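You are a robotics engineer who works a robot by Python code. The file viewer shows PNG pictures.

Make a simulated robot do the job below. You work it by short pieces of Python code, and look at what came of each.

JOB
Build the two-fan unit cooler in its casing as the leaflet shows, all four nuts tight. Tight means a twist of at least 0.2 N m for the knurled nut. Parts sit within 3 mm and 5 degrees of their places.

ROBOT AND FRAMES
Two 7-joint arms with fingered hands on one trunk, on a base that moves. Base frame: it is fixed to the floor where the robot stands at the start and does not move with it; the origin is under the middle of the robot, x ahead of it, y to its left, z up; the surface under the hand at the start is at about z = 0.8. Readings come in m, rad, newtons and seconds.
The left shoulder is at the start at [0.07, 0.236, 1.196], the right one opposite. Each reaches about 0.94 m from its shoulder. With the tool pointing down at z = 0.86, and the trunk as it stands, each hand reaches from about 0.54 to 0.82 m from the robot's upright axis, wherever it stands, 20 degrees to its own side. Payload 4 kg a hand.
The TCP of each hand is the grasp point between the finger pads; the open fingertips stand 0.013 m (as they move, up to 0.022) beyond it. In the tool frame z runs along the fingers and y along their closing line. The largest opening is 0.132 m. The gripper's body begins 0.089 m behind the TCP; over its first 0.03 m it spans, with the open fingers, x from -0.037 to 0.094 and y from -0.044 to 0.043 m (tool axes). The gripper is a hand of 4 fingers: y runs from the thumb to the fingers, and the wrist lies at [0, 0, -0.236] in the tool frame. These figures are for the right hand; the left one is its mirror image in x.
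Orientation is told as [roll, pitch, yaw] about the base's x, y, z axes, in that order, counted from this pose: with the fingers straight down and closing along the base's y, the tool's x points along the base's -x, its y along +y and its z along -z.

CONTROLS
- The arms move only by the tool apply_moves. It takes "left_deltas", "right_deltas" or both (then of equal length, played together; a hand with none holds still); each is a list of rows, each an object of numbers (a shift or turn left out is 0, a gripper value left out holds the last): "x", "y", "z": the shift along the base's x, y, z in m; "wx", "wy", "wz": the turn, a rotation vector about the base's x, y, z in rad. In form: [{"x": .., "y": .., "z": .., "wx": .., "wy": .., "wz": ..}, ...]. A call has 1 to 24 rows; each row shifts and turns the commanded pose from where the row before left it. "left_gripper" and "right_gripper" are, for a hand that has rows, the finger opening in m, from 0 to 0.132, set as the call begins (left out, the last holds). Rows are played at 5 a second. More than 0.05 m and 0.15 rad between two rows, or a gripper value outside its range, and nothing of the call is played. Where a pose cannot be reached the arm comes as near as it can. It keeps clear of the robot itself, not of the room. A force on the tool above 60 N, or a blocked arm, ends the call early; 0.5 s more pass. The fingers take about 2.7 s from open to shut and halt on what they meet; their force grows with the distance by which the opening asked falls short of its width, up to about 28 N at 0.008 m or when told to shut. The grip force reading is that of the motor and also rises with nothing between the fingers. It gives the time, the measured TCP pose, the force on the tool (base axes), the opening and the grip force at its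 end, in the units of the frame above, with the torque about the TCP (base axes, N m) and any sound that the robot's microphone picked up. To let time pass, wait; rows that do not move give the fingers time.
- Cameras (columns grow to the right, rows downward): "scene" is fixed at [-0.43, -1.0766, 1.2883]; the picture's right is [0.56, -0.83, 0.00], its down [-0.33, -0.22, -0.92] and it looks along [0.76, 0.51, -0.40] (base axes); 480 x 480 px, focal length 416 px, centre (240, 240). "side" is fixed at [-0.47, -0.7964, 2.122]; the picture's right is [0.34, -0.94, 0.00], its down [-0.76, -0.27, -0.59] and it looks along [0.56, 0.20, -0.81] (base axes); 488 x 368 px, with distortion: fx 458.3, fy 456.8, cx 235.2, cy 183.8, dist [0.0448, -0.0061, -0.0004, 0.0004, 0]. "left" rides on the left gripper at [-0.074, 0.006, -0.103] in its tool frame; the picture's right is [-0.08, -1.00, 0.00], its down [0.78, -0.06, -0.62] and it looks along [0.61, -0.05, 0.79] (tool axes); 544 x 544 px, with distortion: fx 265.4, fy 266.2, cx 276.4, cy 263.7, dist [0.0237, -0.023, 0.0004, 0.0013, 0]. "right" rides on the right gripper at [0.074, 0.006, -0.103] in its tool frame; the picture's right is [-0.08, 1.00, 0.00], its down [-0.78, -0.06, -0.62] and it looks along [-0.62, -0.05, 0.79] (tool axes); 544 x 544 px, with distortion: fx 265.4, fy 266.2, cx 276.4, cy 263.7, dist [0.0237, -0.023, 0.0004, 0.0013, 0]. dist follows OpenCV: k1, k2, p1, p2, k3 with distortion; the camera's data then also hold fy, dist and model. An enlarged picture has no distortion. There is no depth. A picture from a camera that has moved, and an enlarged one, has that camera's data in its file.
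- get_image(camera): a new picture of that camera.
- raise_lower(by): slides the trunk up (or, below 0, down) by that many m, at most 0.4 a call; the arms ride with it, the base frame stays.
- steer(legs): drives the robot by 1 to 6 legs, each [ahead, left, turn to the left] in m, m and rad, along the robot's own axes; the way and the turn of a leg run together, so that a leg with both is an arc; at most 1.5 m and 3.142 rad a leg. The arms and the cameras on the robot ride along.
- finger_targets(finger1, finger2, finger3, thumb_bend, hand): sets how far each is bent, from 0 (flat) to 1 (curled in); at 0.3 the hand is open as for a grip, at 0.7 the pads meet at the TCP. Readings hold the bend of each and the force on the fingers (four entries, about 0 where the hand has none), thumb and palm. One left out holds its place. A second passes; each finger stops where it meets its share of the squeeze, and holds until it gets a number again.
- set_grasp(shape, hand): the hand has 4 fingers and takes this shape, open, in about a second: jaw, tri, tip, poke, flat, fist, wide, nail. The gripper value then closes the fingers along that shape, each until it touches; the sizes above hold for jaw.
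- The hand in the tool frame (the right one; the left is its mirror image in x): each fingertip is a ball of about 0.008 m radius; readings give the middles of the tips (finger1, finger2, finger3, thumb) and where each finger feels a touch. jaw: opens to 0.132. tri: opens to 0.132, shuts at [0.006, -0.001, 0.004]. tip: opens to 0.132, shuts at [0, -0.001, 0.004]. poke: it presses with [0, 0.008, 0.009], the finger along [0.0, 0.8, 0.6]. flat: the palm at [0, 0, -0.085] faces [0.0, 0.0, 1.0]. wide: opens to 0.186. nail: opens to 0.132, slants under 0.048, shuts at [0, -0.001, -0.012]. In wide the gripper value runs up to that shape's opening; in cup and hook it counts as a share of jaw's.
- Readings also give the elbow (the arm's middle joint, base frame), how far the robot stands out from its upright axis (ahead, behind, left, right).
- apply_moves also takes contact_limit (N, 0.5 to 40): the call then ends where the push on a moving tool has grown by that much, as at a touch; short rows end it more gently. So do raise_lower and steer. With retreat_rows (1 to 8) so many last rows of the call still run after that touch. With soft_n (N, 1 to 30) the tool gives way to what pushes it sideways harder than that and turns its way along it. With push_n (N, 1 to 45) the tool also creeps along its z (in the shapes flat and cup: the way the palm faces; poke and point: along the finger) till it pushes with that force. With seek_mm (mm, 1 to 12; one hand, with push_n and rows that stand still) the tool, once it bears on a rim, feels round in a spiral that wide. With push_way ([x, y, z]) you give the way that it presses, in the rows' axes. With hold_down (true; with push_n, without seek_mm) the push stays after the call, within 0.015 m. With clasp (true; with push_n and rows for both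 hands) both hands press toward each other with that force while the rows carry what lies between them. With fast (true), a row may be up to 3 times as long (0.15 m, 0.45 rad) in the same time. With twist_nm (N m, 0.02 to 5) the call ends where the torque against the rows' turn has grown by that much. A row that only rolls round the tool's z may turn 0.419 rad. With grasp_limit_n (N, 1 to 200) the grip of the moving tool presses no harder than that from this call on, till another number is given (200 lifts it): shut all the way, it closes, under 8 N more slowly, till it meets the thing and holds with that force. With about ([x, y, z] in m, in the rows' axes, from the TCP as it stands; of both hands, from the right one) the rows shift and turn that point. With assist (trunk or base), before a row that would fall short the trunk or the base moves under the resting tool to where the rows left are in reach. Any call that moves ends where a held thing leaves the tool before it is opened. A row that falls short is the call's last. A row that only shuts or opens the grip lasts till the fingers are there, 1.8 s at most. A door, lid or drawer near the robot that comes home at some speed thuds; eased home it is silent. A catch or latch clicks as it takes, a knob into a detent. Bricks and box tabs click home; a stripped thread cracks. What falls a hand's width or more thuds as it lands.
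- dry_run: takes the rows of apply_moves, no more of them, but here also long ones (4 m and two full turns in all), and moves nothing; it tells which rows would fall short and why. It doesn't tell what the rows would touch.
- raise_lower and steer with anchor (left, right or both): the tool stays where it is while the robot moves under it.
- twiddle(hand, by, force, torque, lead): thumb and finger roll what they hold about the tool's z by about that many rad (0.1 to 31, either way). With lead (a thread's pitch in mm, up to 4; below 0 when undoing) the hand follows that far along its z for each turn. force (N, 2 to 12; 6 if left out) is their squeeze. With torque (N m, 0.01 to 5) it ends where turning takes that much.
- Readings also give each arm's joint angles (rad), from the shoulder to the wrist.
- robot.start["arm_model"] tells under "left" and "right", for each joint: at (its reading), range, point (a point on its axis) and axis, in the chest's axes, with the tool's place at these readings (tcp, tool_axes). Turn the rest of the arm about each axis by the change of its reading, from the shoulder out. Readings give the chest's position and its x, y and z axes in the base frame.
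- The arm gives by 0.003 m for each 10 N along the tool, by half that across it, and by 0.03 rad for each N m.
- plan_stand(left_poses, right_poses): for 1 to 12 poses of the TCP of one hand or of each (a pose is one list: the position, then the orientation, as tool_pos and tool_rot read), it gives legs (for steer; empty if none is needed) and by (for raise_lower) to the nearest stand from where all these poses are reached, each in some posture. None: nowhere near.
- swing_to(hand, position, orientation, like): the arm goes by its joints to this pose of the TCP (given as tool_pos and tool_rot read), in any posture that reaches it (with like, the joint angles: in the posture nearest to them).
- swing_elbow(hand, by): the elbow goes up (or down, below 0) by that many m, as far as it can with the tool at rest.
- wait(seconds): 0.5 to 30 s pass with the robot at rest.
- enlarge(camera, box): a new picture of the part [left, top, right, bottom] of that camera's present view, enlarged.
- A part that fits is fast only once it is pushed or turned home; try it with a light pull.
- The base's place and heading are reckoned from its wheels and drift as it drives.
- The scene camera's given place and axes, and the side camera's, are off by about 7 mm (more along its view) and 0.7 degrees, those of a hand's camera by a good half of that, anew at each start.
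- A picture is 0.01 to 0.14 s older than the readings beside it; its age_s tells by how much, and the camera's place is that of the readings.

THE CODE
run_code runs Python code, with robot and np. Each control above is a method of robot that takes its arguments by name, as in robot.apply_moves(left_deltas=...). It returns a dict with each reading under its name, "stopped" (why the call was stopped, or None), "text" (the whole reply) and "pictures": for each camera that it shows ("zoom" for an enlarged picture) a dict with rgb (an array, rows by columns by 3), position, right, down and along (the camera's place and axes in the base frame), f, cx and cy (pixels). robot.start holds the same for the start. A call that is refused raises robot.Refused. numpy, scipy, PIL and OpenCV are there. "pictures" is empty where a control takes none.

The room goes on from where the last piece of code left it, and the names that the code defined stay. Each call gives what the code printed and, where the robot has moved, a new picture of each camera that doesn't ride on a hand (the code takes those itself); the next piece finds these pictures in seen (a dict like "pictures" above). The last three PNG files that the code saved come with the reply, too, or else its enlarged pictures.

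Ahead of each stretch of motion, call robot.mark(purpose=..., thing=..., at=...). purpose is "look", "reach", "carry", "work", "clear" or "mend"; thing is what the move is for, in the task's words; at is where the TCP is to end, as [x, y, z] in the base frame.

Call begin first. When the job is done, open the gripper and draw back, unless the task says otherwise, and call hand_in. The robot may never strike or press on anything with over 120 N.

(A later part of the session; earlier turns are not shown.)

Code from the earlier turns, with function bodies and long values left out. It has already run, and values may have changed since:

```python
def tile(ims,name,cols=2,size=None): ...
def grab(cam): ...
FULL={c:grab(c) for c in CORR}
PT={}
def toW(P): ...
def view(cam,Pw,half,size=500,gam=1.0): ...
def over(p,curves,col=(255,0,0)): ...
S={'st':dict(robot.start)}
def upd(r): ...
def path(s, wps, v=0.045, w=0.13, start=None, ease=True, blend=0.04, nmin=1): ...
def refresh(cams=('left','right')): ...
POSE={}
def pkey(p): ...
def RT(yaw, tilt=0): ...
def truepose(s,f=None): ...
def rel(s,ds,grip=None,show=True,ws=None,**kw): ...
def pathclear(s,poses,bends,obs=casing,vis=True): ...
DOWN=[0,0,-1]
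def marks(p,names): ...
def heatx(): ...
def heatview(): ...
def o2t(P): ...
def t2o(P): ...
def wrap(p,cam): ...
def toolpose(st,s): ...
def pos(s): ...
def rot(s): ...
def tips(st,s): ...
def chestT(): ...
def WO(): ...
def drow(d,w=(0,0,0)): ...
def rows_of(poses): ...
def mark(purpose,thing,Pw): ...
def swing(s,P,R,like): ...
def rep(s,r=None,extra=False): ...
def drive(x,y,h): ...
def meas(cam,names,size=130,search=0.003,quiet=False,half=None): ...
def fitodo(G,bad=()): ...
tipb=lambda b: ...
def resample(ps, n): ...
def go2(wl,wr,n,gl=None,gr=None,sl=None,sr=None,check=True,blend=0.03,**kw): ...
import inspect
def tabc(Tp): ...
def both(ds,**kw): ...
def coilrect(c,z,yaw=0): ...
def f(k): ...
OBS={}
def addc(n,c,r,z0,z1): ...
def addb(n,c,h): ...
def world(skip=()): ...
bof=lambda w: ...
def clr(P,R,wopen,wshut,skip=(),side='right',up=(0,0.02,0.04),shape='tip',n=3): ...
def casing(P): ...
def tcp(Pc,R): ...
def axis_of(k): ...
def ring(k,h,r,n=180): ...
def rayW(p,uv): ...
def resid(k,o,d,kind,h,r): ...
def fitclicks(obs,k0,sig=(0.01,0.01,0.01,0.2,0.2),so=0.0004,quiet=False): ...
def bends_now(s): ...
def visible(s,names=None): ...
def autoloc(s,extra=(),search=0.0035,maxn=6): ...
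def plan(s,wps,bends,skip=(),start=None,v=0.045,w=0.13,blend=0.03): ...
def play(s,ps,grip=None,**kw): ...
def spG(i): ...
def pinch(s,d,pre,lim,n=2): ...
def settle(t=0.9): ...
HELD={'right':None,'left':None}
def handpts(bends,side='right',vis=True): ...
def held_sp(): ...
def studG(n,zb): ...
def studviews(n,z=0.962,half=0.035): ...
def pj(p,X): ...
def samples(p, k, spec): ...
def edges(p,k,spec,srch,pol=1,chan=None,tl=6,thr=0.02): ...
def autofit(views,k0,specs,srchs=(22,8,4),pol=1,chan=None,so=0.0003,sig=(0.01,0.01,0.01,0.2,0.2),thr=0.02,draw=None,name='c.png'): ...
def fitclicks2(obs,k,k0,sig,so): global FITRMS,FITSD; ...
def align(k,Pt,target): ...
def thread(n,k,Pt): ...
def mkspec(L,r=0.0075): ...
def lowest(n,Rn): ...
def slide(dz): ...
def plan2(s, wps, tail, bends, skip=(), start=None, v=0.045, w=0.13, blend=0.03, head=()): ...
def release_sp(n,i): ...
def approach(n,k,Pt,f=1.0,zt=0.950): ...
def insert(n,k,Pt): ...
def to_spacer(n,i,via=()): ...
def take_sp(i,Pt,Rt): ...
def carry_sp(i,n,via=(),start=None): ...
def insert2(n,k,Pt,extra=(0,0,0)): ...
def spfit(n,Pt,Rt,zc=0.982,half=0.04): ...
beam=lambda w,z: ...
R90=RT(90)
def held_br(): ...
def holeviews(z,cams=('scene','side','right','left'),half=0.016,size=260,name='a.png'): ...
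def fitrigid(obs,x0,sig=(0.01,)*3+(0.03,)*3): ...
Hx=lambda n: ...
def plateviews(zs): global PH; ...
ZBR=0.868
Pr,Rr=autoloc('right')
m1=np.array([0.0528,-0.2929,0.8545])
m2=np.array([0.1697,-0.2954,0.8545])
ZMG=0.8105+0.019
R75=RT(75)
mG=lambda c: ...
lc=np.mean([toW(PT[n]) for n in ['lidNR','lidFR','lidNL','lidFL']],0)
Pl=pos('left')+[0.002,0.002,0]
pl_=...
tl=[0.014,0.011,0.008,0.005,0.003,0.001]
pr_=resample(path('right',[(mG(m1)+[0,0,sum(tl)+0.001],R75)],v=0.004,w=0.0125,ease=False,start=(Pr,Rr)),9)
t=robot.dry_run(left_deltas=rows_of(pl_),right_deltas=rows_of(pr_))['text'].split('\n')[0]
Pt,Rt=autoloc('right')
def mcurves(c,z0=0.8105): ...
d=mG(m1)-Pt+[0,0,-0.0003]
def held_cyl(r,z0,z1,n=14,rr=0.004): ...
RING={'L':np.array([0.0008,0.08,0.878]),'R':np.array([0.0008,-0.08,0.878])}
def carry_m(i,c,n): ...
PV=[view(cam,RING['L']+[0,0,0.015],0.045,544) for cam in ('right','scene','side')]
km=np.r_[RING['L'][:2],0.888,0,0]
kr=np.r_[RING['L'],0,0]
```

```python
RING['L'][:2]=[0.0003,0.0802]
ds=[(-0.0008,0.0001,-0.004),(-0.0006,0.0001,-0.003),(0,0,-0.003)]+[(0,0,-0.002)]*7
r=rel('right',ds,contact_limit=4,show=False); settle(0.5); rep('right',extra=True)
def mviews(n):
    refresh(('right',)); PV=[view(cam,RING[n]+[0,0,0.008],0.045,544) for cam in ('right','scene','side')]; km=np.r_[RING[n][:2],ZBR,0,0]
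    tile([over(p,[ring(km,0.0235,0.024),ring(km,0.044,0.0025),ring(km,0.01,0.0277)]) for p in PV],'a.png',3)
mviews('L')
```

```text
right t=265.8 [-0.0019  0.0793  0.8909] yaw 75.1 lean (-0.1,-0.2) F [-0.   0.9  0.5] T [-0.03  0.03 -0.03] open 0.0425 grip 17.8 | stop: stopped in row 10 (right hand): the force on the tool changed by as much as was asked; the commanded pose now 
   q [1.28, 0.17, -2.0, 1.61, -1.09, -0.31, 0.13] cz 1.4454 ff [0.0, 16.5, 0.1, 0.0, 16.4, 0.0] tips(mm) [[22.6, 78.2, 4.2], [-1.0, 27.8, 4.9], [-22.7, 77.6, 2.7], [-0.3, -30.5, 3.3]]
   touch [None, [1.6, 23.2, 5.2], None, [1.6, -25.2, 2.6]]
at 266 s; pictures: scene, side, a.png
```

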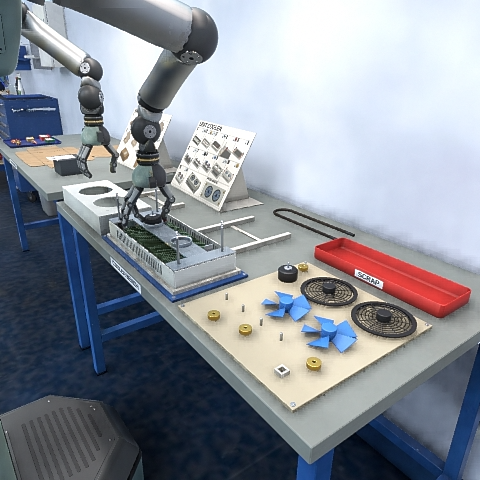

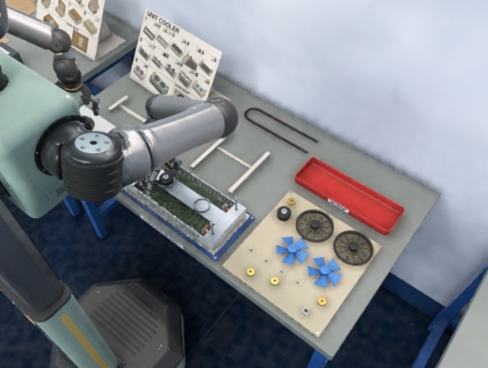

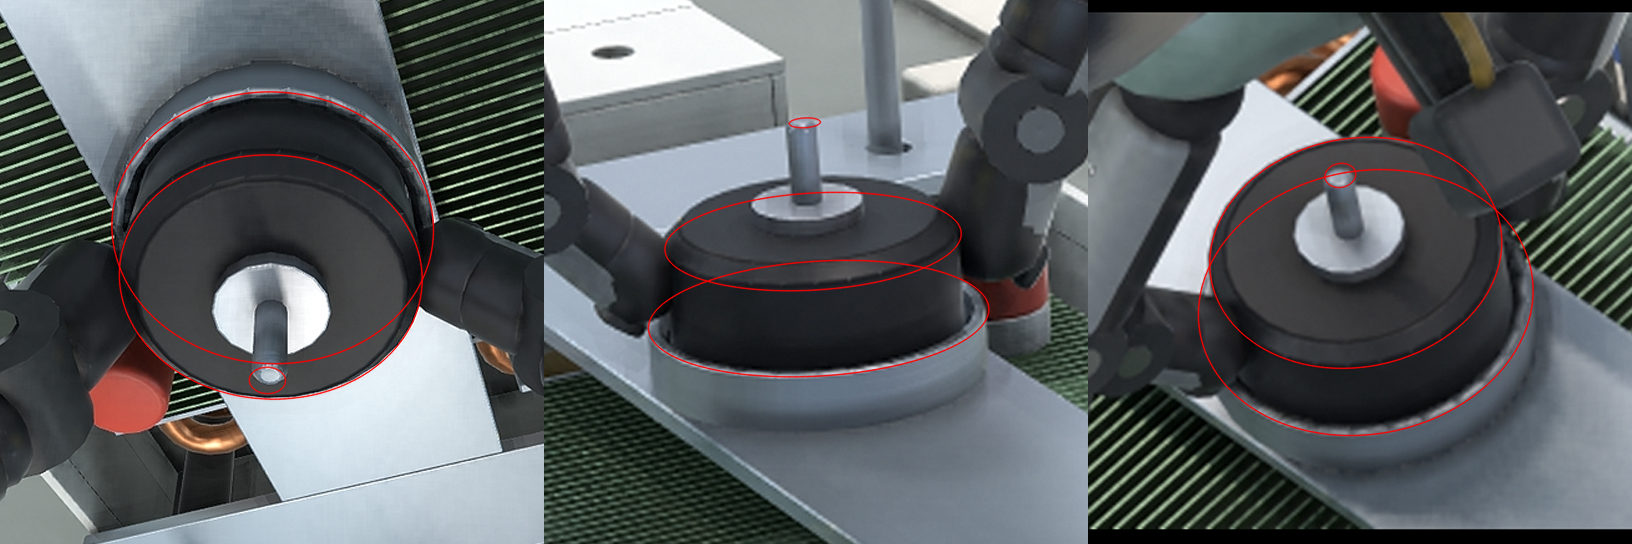

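```python
mark('work','fan motor 1: press home',pos('right'))
z0=pos('right')[2]
rel('right',[(0,0,0)]*6,push_n=18,push_way=DOWN,show=False); rep('right',extra=True); mviews('L')
```

```text
right t=267.2 [0.0005 0.0807 0.8879] yaw 75.1 lean (-0.0,-0.3) F [-1.8 -1.  14.9] T [0.01 0.13 0.  ] open 0.0428 grip 17.8 | stop: -
   q [1.27, 0.16, -2.0, 1.59, -1.09, -0.3, 0.12] cz 1.4466 ff [0.0, 21.7, 0.0, 0.1, 18.7, 0.1] tips(mm) [[22.6, 78.2, 4.2], [-1.0, 27.8, 4.9], [-22.7, 77.6, 2.7], [-0.3, -30.5, 3.3]]
   meanF [-0.2 -0.5 11.2]   touch [None, [0.8, 22.8, 5.8], None, [1.3, -25.1, 2.5]]
at 267 s; pictures: scene, side, a.png
```

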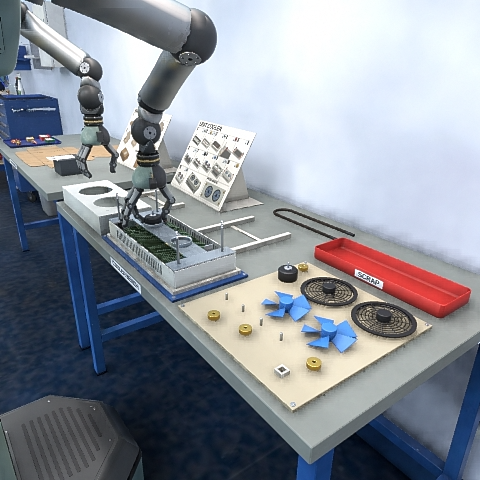

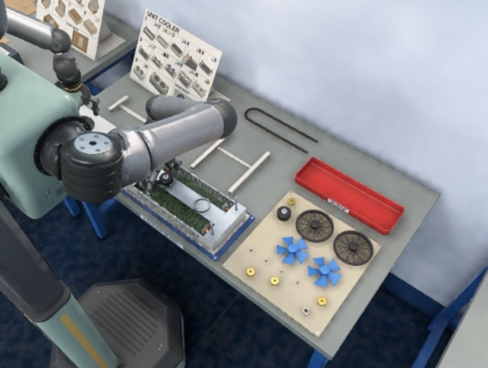

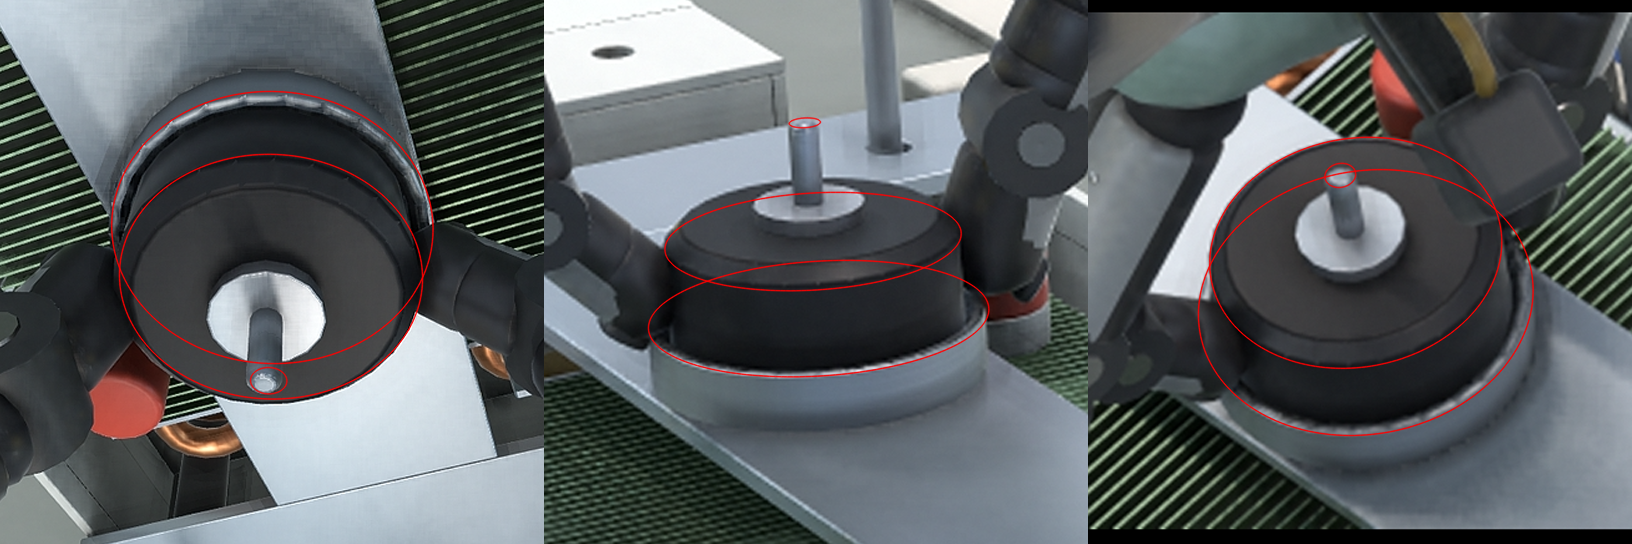

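```python
rel('right',[(0,0,0.003),(0,0,0.002),(0,0,0.0015),(0,0,0.001),(0,0,0),(0,0,0),(0,0,0)],show=False); rep('right',extra=True); settle(0.4); mviews('L')
```

```text
right t=268.7 [-0.0025  0.0797  0.889 ] yaw 74.9 lean (-0.2,-0.1) F [ 0.6  2.2 -1.4] T [0.03 0.03 0.01] open 0.0381 grip 18.5 | stop: -
   q [1.28, 0.17, -2.0, 1.6, -1.09, -0.31, 0.13] cz 1.4469 ff [0.1, 16.0, 0.0, 0.0, 15.3, 0.1] tips(mm) [[22.6, 78.2, 4.2], [-0.9, 24.0, 5.0], [-22.7, 77.6, 2.7], [0.4, -29.3, 3.3]]
   meanF [ 0.3  1.7 -0. ]   touch [None, [-0.2, 22.1, 4.6], None, [0.1, -25.0, 4.0]]
at 269 s; pictures: scene, side, a.png
```

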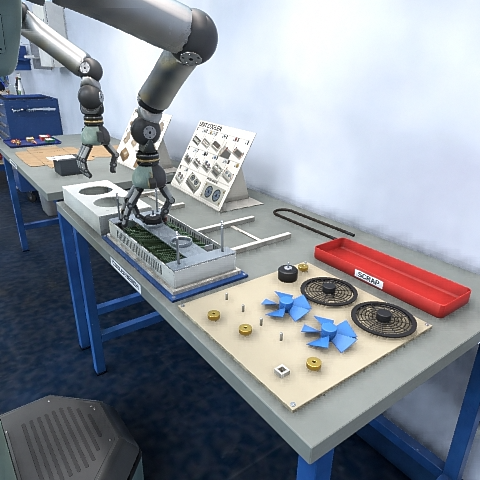

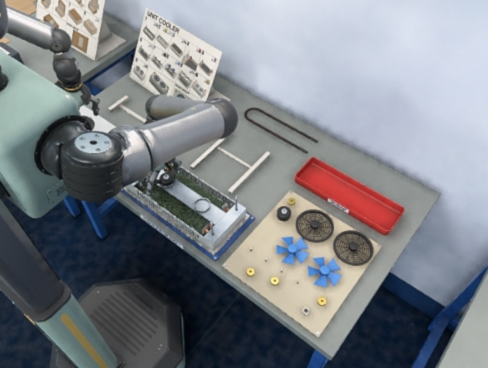

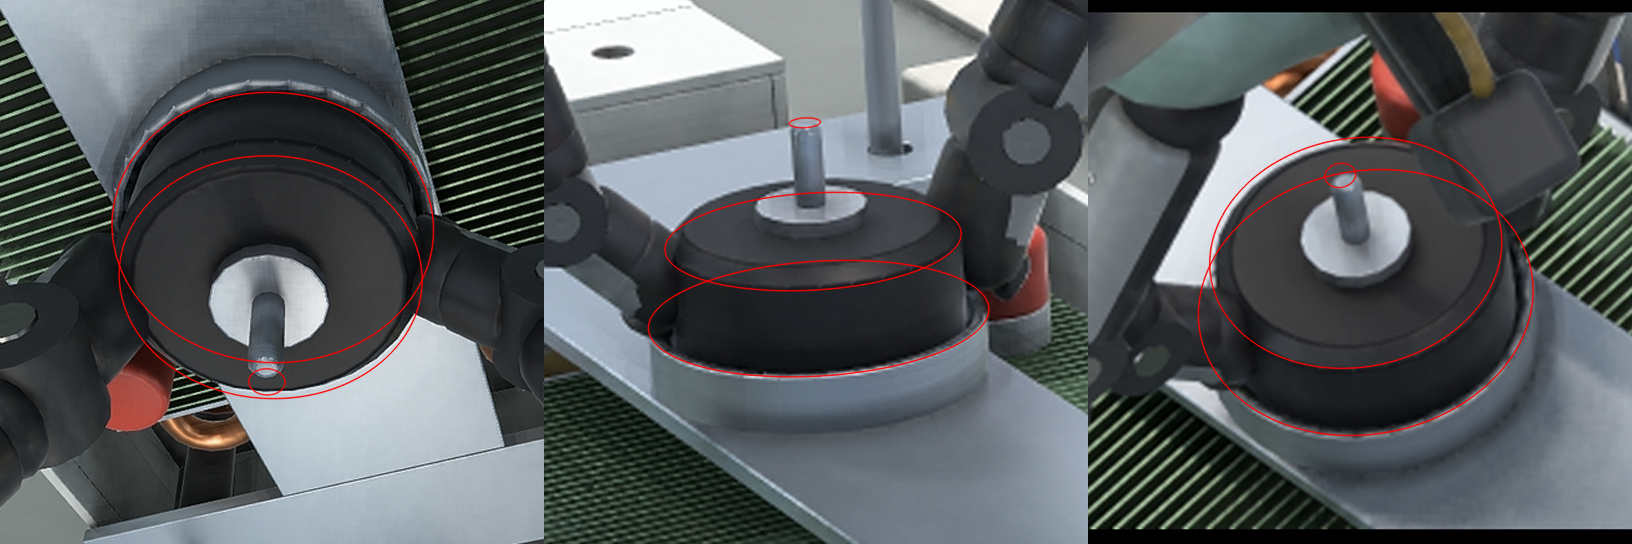

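```python
rel('right',[(0.0005,0.0008,0.0015),(0,0,0.0015),(0,0,0),(0,0,0),(0,0,0)],show=False); rep('right',extra=True); settle(0.4); mviews('L')
```

```text
right t=270.1 [-0.0008  0.0799  0.8923] yaw 74.9 lean (-0.2,-0.1) F [ 1.   0.6 -1.7] T [-0.01  0.01  0.02] open 0.0377 grip 18.0 | stop: -
   q [1.28, 0.17, -2.0, 1.6, -1.1, -0.31, 0.13] cz 1.447 ff [0.0, 15.1, 0.0, 0.1, 14.9, 0.0] tips(mm) [[22.6, 78.2, 4.2], [-0.9, 24.0, 5.0], [-22.7, 77.6, 2.7], [-0.3, -28.6, 2.7]]
   meanF [-0.1  0.1 -1.8]   touch [None, [-0.8, 22.0, 5.7], None, [-0.3, -24.9, 2.4]]
at 270 s; pictures: scene, side, a.png
```

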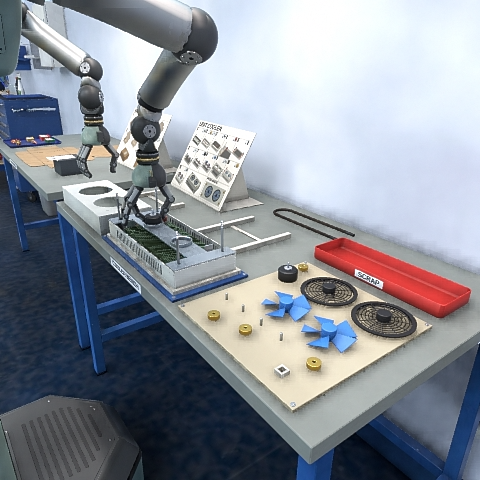

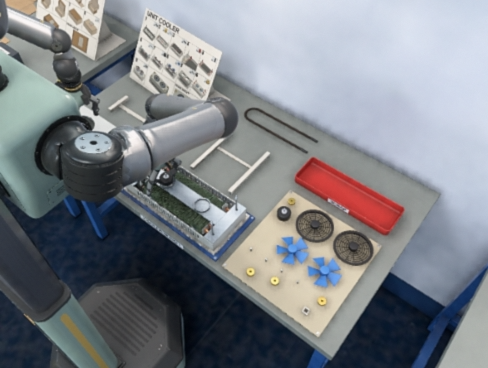

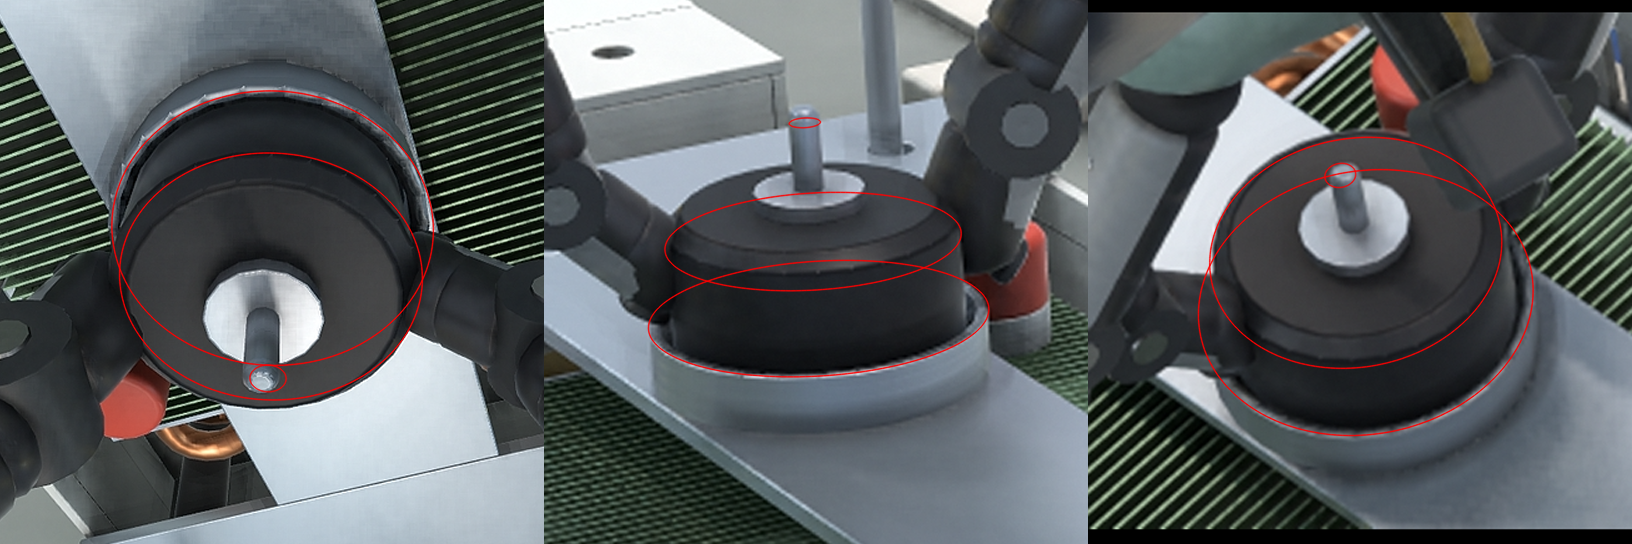

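```python
rel('right',[(0,0,-0.001)]*4,contact_limit=3,show=False); rep('right')
HELD['right']=None
rel('right',[(0,0,0)],grip=0.054,show=False); 
z=pos('right')[2]; zp=ZBR+0.026+0.0045+0.0095+0.004
rel('right',[(0,0,0.006),(0,0,0.008),(0,0,zp-z-0.014)],show=False)
rel('right',[(0,0,0)],grip=0.018,show=False); rep('right',extra=True); settle(0.3); mviews('L')
```

```text
right t=271.5 [-0.0022  0.0806  0.8888] yaw 74.9 lean (-0.2,-0.1) F [ 0.6  1.5 -0.4] T [ 0.   -0.01  0.04] open 0.0366 grip 18.0 | stop: stopped in row 4 (right hand): the force on the tool changed by as much as was asked; the commanded pose now l
right t=276.2 [-0.0003  0.0798  0.9127] yaw 74.9 lean (-0.2,-0.1) F [-0.5 -0.9  0.2] T [-0.01 -0.03  0.  ] open 0.0162 grip 0.1 | stop: -
   q [1.31, 0.18, -1.97, 1.66, -1.14, -0.3, 0.16] cz 1.447 ff [0.1, 0.0, 0.1, 0.0, 0.1, 0.0] tips(mm) [[22.8, 100.7, -10.9], [-0.1, 15.9, 5.7], [-23.2, 100.5, -10.4], [0.0, -18.6, 2.9]]
   meanF [-0.1  0.1  0.1]
at 276 s; pictures: scene, side, a.png
```

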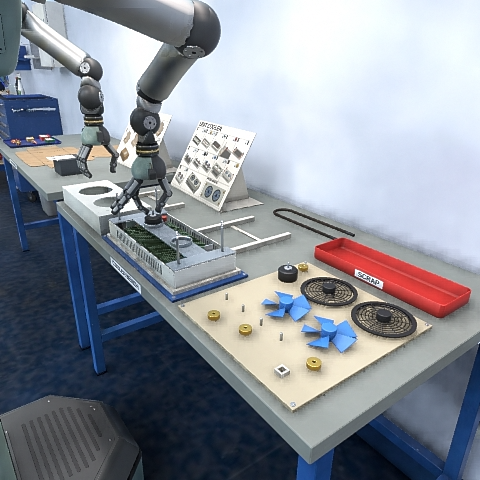

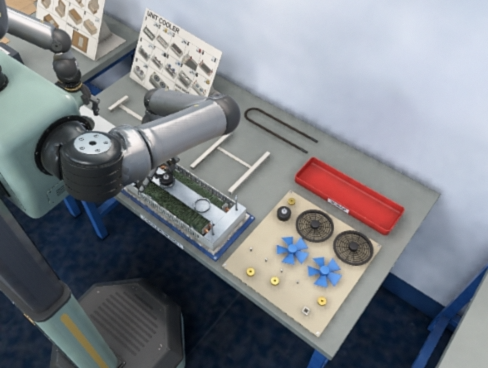

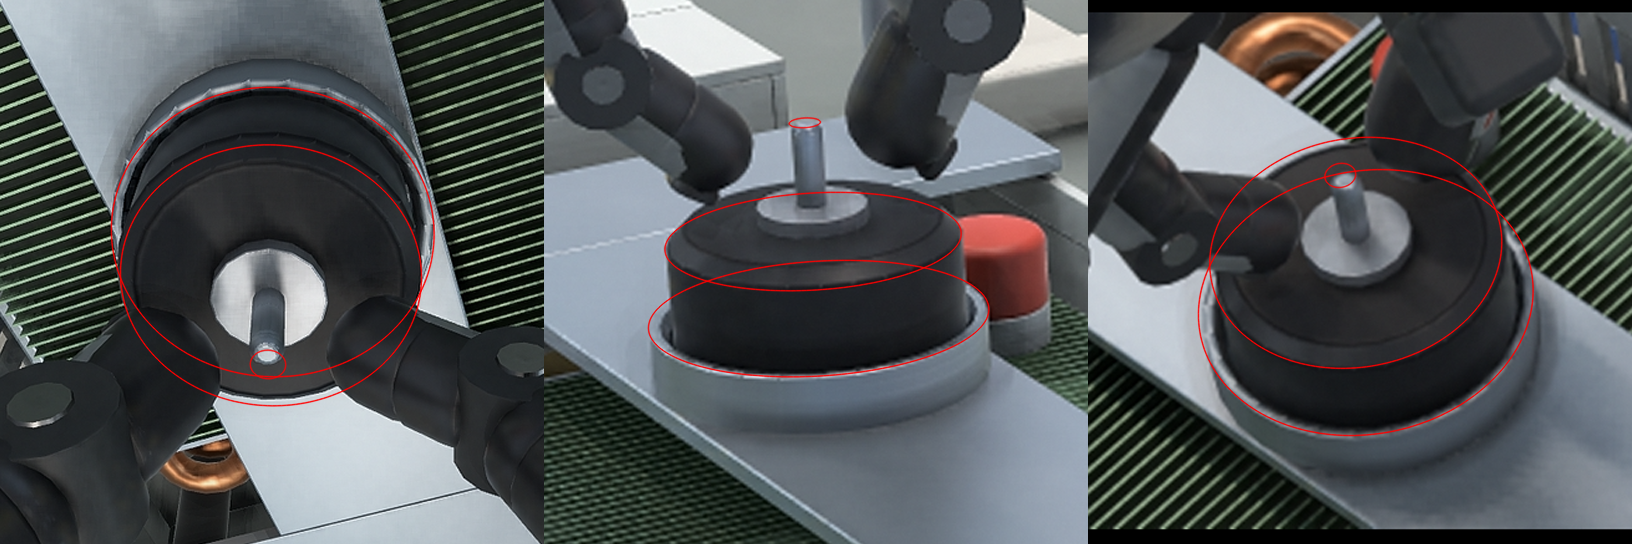

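```python
rel('right',[(0,-0.0008,-0.002),(0,0,-0.002)]+[(0,0,0)]*7,grip=0.014,push_n=30,push_way=DOWN,show=False); rep('right',extra=True); mviews('L')
```

```text
right t=278.5 [0.0006 0.0808 0.9026] yaw 75.2 lean (-0.5,-0.3) F [-3.2 -2.  28.8] T [-0.05 -0.01  0.03] open 0.0172 grip 13.9 | stop: -
   q [1.29, 0.17, -1.98, 1.62, -1.12, -0.3, 0.14] cz 1.447 ff [0.0, 17.8, 0.0, 0.0, 21.2, 0.0] tips(mm) [[22.6, 85.1, 0.8], [-0.2, 9.6, 1.8], [-23.1, 83.1, 1.2], [0.3, -9.5, -0.7]]
   meanF [-2.1 -2.2 27.7]   touch [None, [2.2, 6.8, 8.2], None, [1.5, -9.7, 7.9]]
at 279 s; pictures: scene, side, a.png
```

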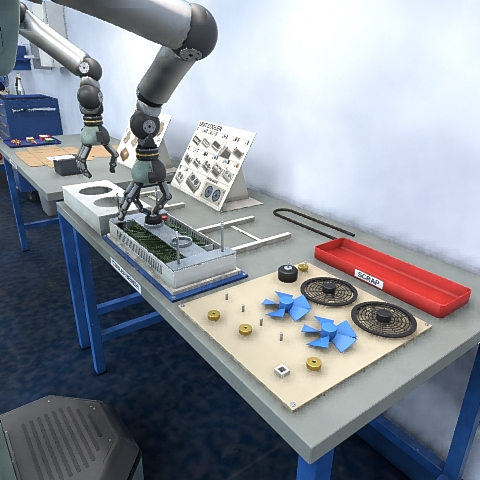

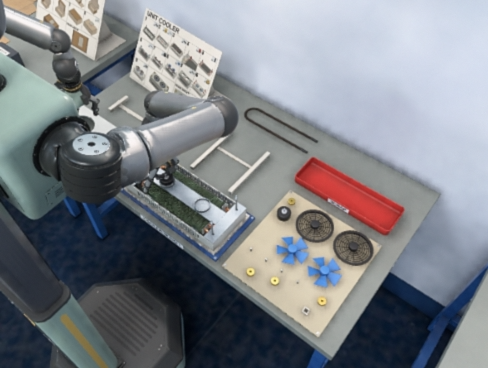

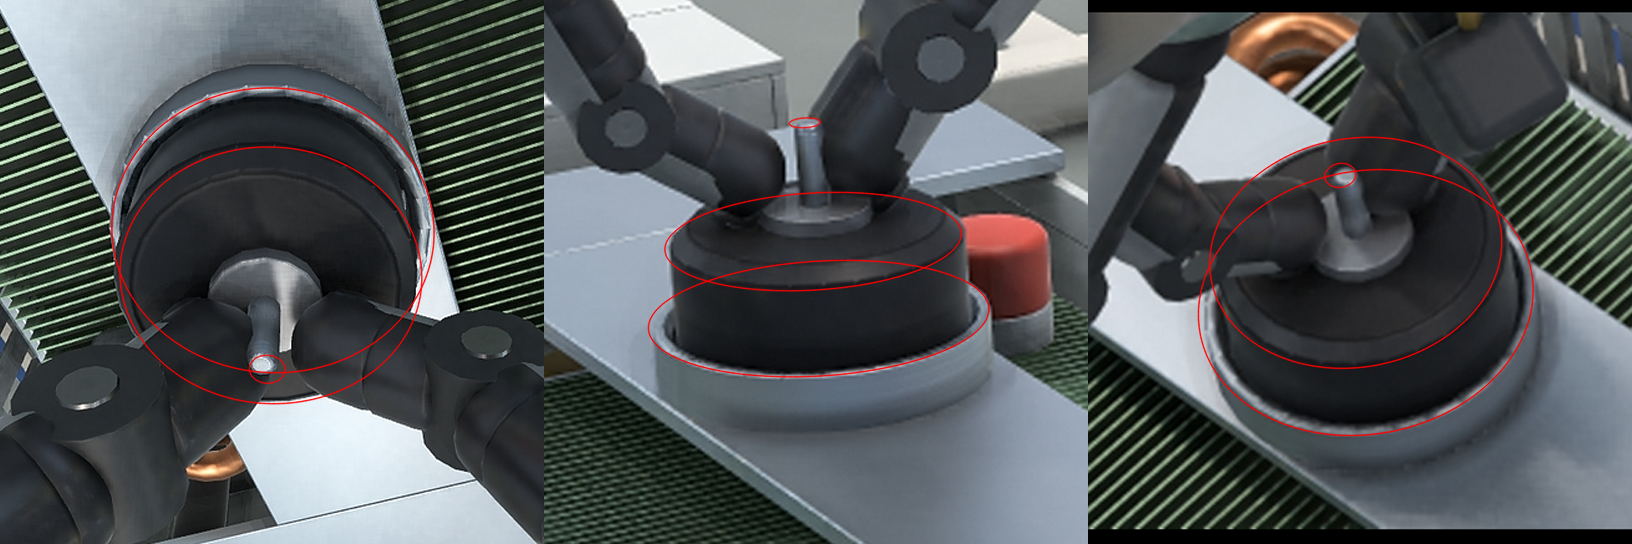

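```python
addc('mL',RING['L'],0.024,ZBR,0.894); addc('mLs',RING['L'],0.003,ZBR,0.912)
mark('clear','fan motor 1',pos('right')+[0,0,0.06])
P0=pos('right')-[0.001,0.001,0.010]; tl=[0.018,0.013,0.009,0.006,0.003,0.001]; G=mG(m2)
ps,c_,ok=plan2('right',[(np.array([0.002,0.075,0.955]),R75),(np.array([0.06,-0.06,0.985]),R75),(np.array([0.14,-0.24,0.98]),R75),(np.r_[G[:2],0.94],R75),(G+[0,0,sum(tl)],R75)],tl,tipb(bof(0.062)),skip=('m2','m2s','board','mL','mLs'),head=[0.008,0.012],blend=0.025,v=0.045,start=(P0,rot('right')))
assert ok and c_>0.006
mark('reach','fan motor 2',G); play('right',ps,grip=0.062); settle(); rep('right',extra=True)
Pt,Rt=autoloc('right'); print('to go (tool)',Rt.T@(G-Pt))
tile([over(view(cam,m2-[0,0,0.02],0.045,500),mcurves(m2)) for cam in ('right','scene')]+[view('scene',RING['L']+[0,0,0.008],0.045,500)['rgb']],'a.png',3)
```

```text
21 rows; clearance (0.0087, 'ringL') [-0.     0.08   0.895] every row is in reach
right t=283.0 [ 0.1696 -0.2958  0.834 ] yaw 74.9 lean (0.5,-0.2) F [ 0.4 -0.8 -0.3] T [ 0.03  0.03 -0.01] open 0.0634 grip 0.1 | stop: -
right t=283.0 [ 0.1696 -0.2958  0.834 ] yaw 74.9 lean (0.5,-0.2) F [ 0.4 -0.8 -0.3] T [ 0.03  0.03 -0.01] open 0.0634 grip 0.1 | stop: -
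   q [1.21, 0.58, -2.07, 0.86, -0.84, 0.18, -0.87] cz 1.4499 ff [0.1, 0.1, 0.1, 0.0, 0.1, 0.0] tips(mm) [[23.3, 100.8, -10.4], [0.2, 40.1, 5.2], [-22.7, 101.9, -11.1], [0.1, -41.2, 2.8]]
right 
Traceback (most recent call last):
  File "code197", line 7, in <module>
    Pt,Rt=autoloc('right'); print('to go (tool)',Rt.T@(G-Pt))
          ~~~~~~~^^^^^^^^^
  File "code132", line 19, in autoloc
    return locate(s,ns[:maxn],search=search,show='l1.png')
  File "code52", line 3, in locate
    FULL[s]=grab(s); g,ims=meas(s,names,search=search); k,e=setpose(s,[(p,uv,toW(PT[n])) for n,p,uv in g]);
                                                            ~~~~~~~^^^^^^^^^^^^^^^^^^^^^^^^^^^^^^^^^^^^^^^
  File "code39", line 4, in setpose
    key=pkey(obs[0][0]); data=[(p,rawxy(p,uv),toB(P)) for p,uv,P in obs]
             ~~~^^^
IndexError: list index out of range
at 283 s; pictures: scene, side
```

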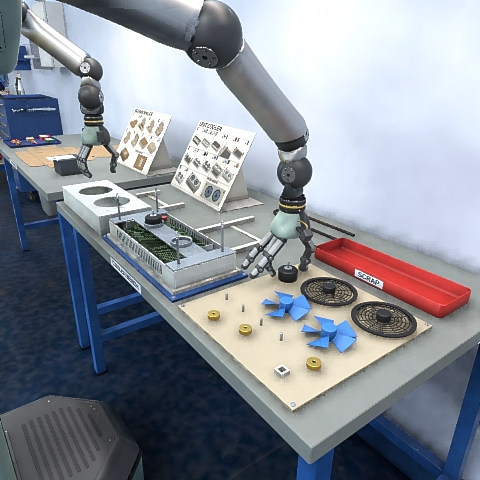

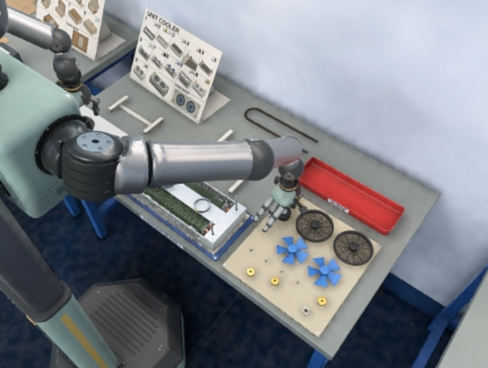

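```python
SPEC_M=[('c',0.0003,0.0237,1,60,11),('c',0.0235,0.024,-1,60,11)]
def selfloc(s,c,z0,spec,half=0.045,pol=1,chan=None,draw=None,hc=0.02,srchs=(22,8,4),thr=0.02):
    FULL[s]=grab(s); POSE.pop(pkey(FULL[s]),None); k0=np.r_[c[:2],z0,0,0]; p=view(s,np.r_[c[:2],z0+hc],half,544)
    k=autofit([p],k0,spec,srchs=srchs,pol=pol,chan=chan,so=1e-5,sig=(0.004,0.004,0.0012,0.003,0.003),draw=draw,thr=thr)
    P,R=truepose(s); P=P-(k[:3]-k0[:3]); print('true',P,'read',pos(s)); return P,R
Pt,Rt=selfloc('right',m2,0.8105,SPEC_M,draw=lambda k:[ring(k,0.0235,0.024),ring(k,0.044,0.0025),ring(k,0.0295,0.009)]); print('to go (tool)',Rt.T@(G-Pt))
tile([over(view('scene',m2-[0,0,0.02],0.045,500),mcurves(m2)),view('scene',RING['L']+[0,0,0.008],0.045,500)['rgb']],'a.png',2)
```

```text
base [ 0.1699 -0.2956  0.8109] tilt deg [0. 0.] sd [0.08 0.12 0.16 0.17 0.17] n 21 rms 0.05
true [ 0.1694 -0.2955  0.8334] read [ 0.1696 -0.2958  0.834 ]
to go (tool) [-0.0002  0.0008 -0.0006]
at 283 s; pictures: c.png, a.png
```

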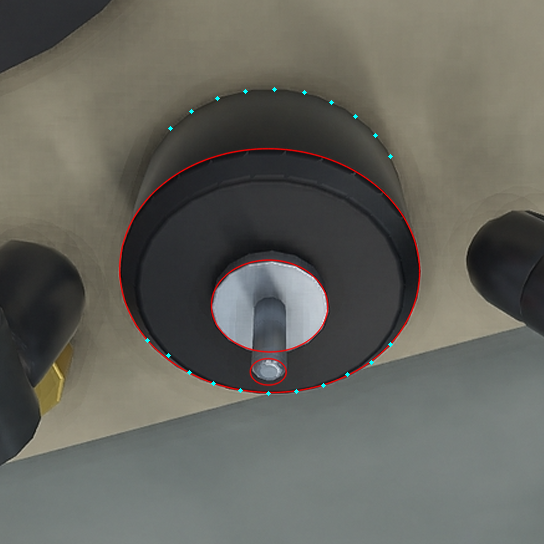

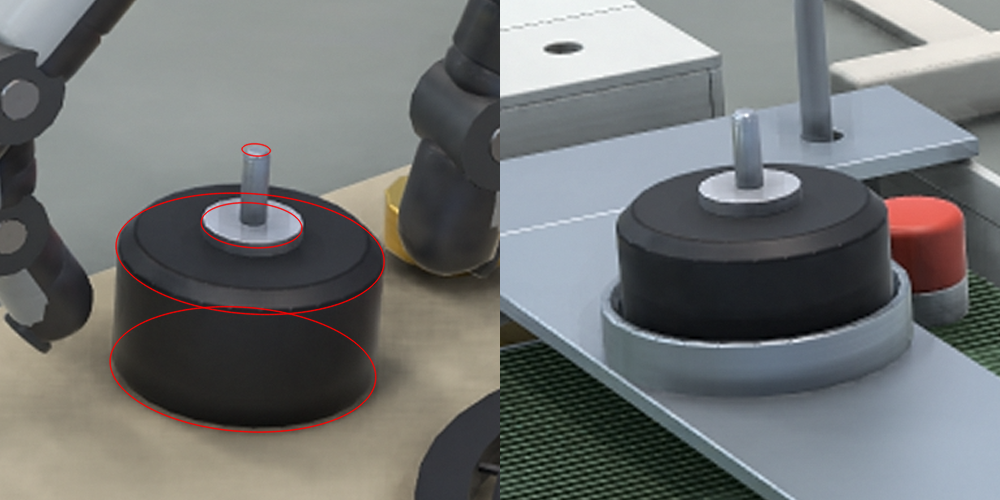

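```python
pa=view('side',RING['R'],0.04,544); pb=view('scene',RING['R'],0.04,544)
kr=autofit([pa,pb],np.r_[RING['R'],0,0],[('c',-0.01,0.028,1,70,15),('c',-0.0005,0.028,-1,70,15)],srchs=(12,6,4),pol=0,sig=(0.003,0.003,0.0004,0.002,0.002),thr=0.008,draw=lambda k:[ring(k,0,0.0277),ring(k,-0.01,0.028)],name='b.png')
rel('right',[(0,0,0)],grip=0.0,grasp_limit_n=18,show=False)
if S['st']['right_finger forces'][1]<12: rel('right',[(0,0,0)],show=False)
rep('right',extra=True)
```

```text
base [ 0.0005 -0.0803  0.8775] tilt deg [-2.   3.4] sd [0.57 0.46 0.4  0.26 0.14] n 59 rms 0.20
right t=285.5 [ 0.1678 -0.2958  0.8349] yaw 74.8 lean (0.4,-0.2) F [0.3 0.4 0.2] T [ 0.03  0.01 -0.01] open 0.0423 grip 18.2 | stop: -
   q [1.21, 0.59, -2.07, 0.87, -0.84, 0.18, -0.87] cz 1.4499 ff [0.1, 16.6, 0.0, 0.0, 17.1, 0.1] tips(mm) [[22.6, 83.5, 1.3], [0.1, 27.7, 5.0], [-22.7, 80.7, 2.4], [-0.1, -31.5, 3.5]]
   meanF [ 0.2 -0.1 -0.2]   touch [None, [-0.3, 24.5, 4.3], None, [0.8, -24.2, 3.5]]
at 285 s; pictures: scene, side, b.png
```

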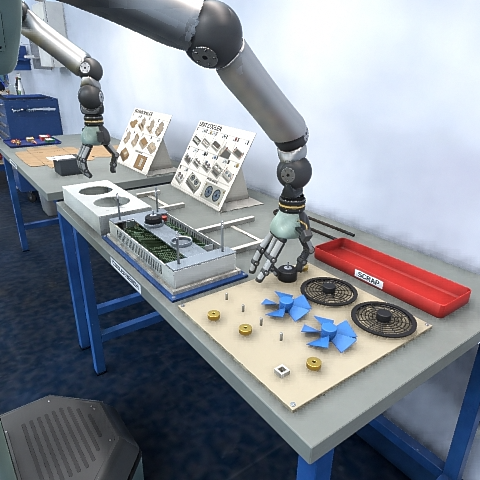

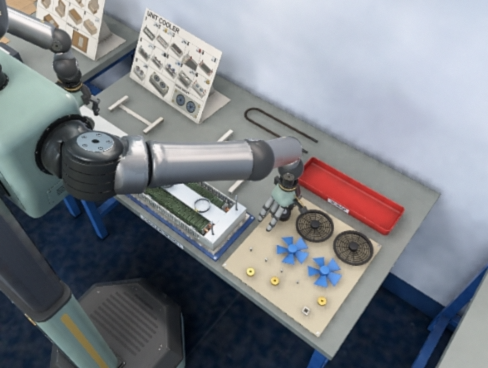

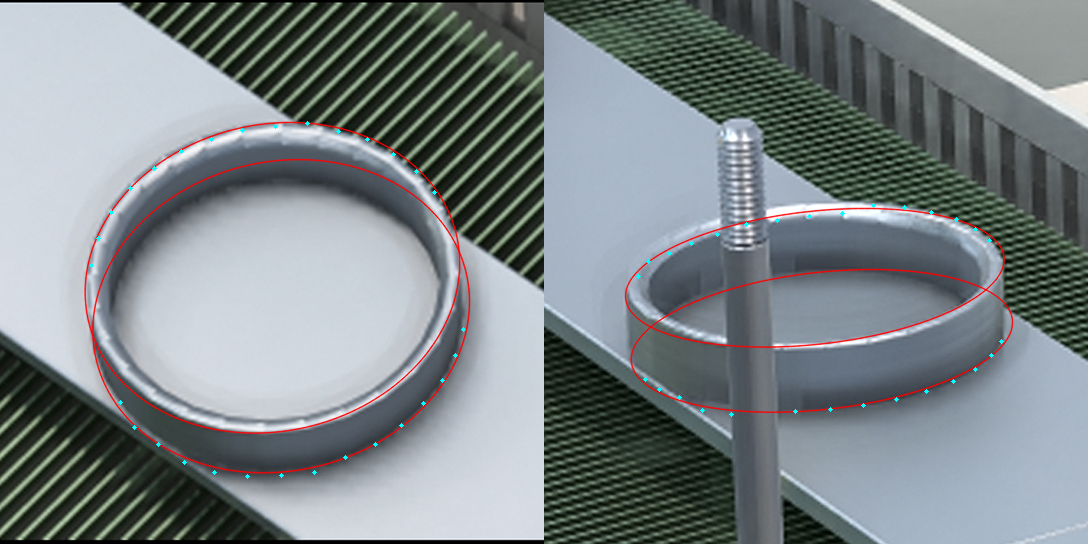

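```python
RING['R'][:2]=[0.0005,-0.0803]
src=inspect.getsource(carry_m).replace("P0[:2]+[-0.005,0.015],0.96","P0[:2]+[-0.02,0.02],0.955").replace("[0.25*P0[0]+0.015,-0.22,0.992]","[0.09,-0.2,0.99]").replace("(np.array([0.004,-0.115,0.992]),R75)]+","(np.array([0.02,-0.105,0.99]),R75)]+").replace("[(np.r_[top[0],top[1]-0.008,0.985],R75)]","[]"); exec(src)
carry_m(2,m2,'R')
def mfit(n):
    refresh(('right',)); PV=[view(cam,RING[n]+[0,0,0.015],0.045,544) for cam in ('right','scene','side')]
    km=np.r_[RING[n][:2],0.888,0,0]; kr=np.r_[RING[n],0,0]
    tile([over(p,[ring(km,0.0003,0.0237),ring(km,0.0235,0.024),ring(km,0.044,0.0025),ring(kr,0,0.0277),ring(kr,-0.01,0.028)]) for p in PV],'a.png',3); return PV
PV=mfit('R')
```

```text
17 rows; clearance (0.01, 'ringR') [-0.    -0.08   0.912] every row is in reach
right t=289.3 [-0.0028 -0.0796  0.9112] yaw 74.9 lean (0.1,0.2) F [ 0.5 -0.  -2. ] T [-0.01 -0.    0.01] open 0.0423 grip 17.8 | stop: -
right t=289.3 [-0.0028 -0.0796  0.9112] yaw 74.9 lean (0.1,0.2) F [ 0.5 -0.  -2. ] T [-0.01 -0.    0.01] open 0.0423 grip 17.8 | stop: -
   q [1.34, 0.61, -2.03, 1.87, -1.06, -0.35, -0.08] cz 1.4445 ff [0.0, 16.3, 0.0, 0.0, 16.4, 0.0] tips(mm) [[22.6, 83.5, 1.3], [0.1, 27.7, 5.0], [-23.4, 78.1, 3.1], [-0.1, -31.5, 3.5]]
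   touch [None, [0.3, 24.0, 5.2], None, [0.2, -24.1, 3.5]]
at 289 s; pictures: scene, side, a.png
```

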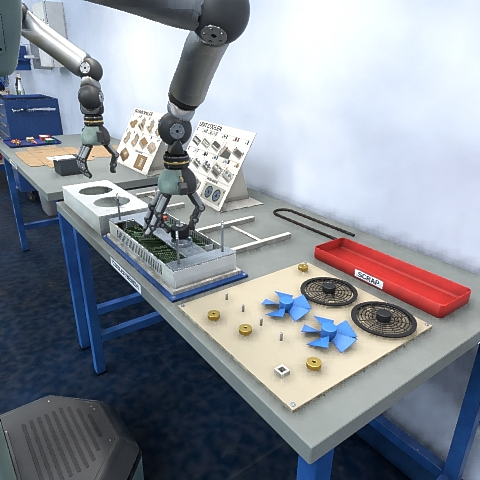

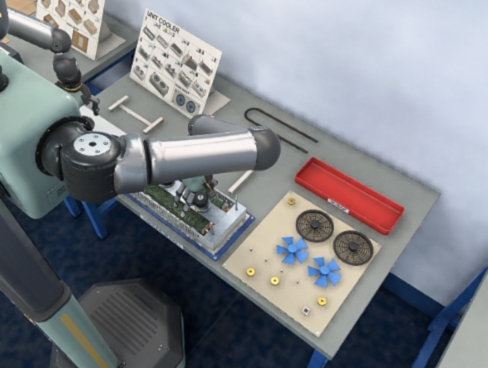

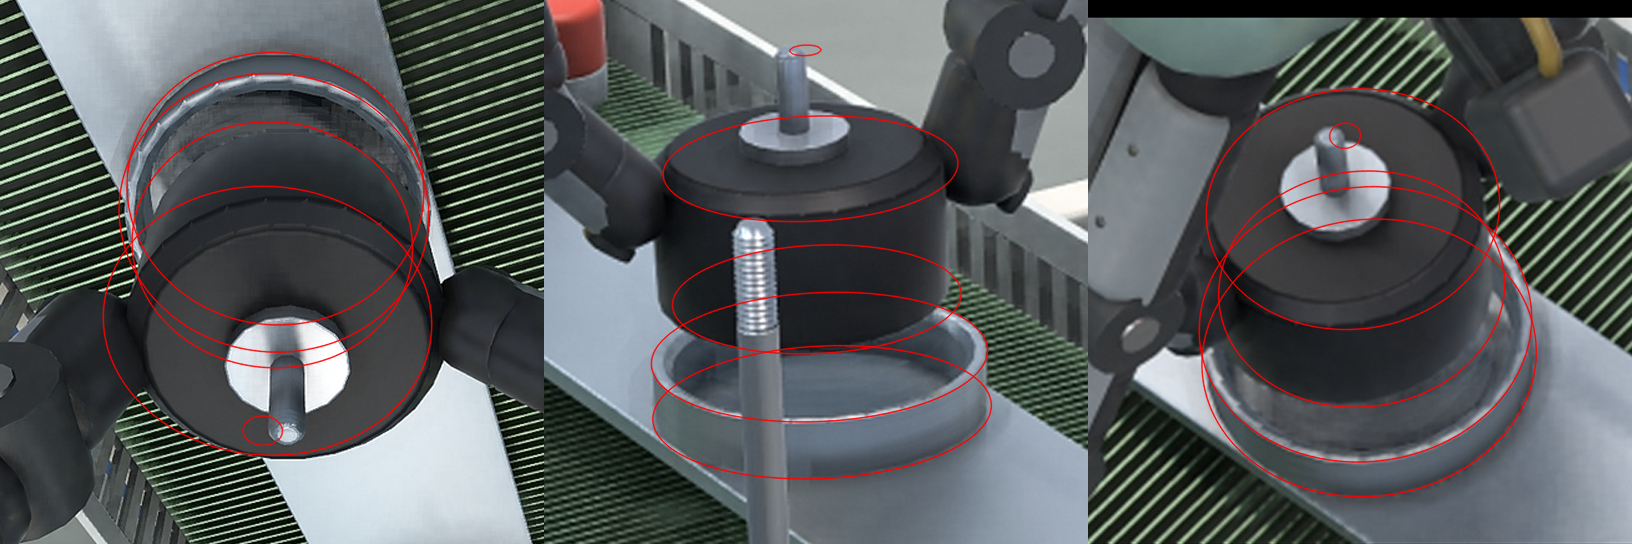

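```python
ds=[(0.0011,-0.0006,-0.003),(0.0007,-0.0004,-0.003),(0,0,-0.002)]+[(0,0,-0.002)]*8
r=rel('right',ds,contact_limit=6,show=False); settle(0.5); rep('right',extra=True); mviews('R')
```

```text
right t=292.2 [ 0.0001 -0.0823  0.8914] yaw 74.9 lean (0.3,0.1) F [-2.  -1.3  0.2] T [-0.01  0.05  0.02] open 0.0424 grip 18.1 | stop: stopped in row 11 (right hand): the force on the tool changed by as much as was asked; the commanded pose now 
   q [1.3, 0.61, -2.04, 1.82, -1.02, -0.36, -0.13] cz 1.4444 ff [0.0, 18.3, 0.0, 0.0, 16.8, 0.1] tips(mm) [[22.6, 83.5, 1.3], [-0.6, 29.2, 4.8], [-23.4, 78.1, 3.1], [0.1, -29.9, 2.7]]
   touch [None, [0.2, 24.3, 5.0], None, [1.1, -22.9, 3.6]]
at 292 s; pictures: scene, side, a.png
```

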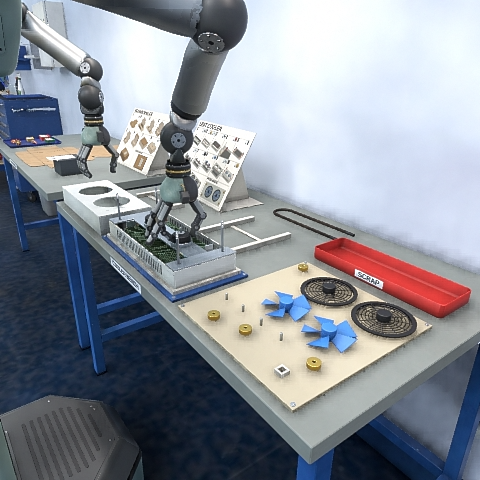

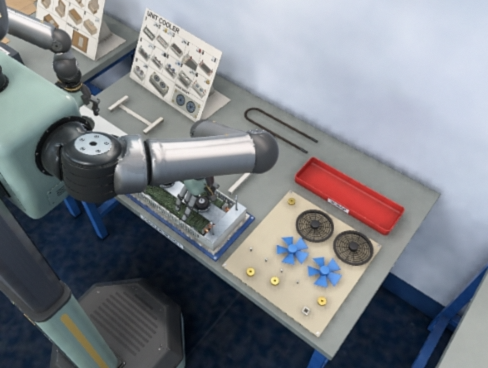

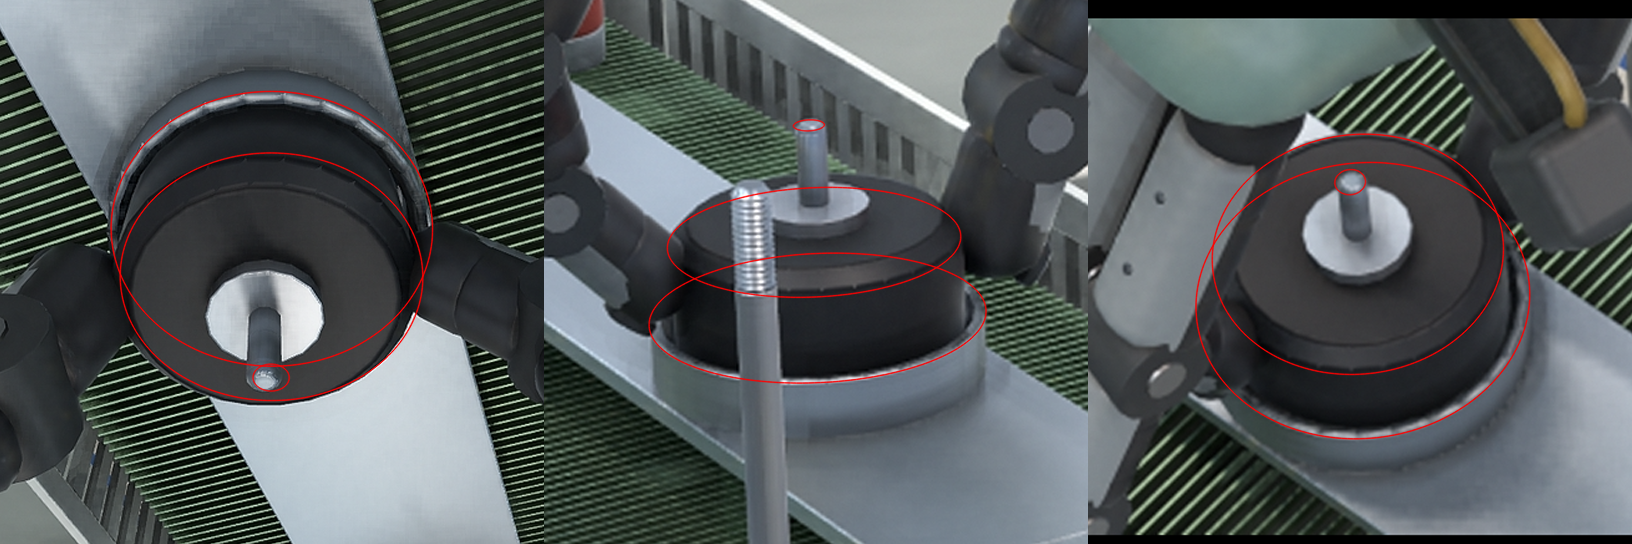

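```python
f1=toW(PT['fan1']); f2=toW(PT['fan2'])
PF={(i,cam):view(cam,c-[0,0,0.01],0.06,700) for i,c in ((1,f1),(2,f2)) for cam in ('scene','side')}
def hubc(c): k=np.r_[c[:2],0.8105,0,0]; return [ring(k,0.0225,0.0148),ring(k,0.0,0.0148)]
tile([over(PF[i,cam],hubc(c)) for i,c in ((1,f1),(2,f2)) for cam in ('scene','side')],'a.png',2)
```

```text
at 292 s; pictures: a.png
```

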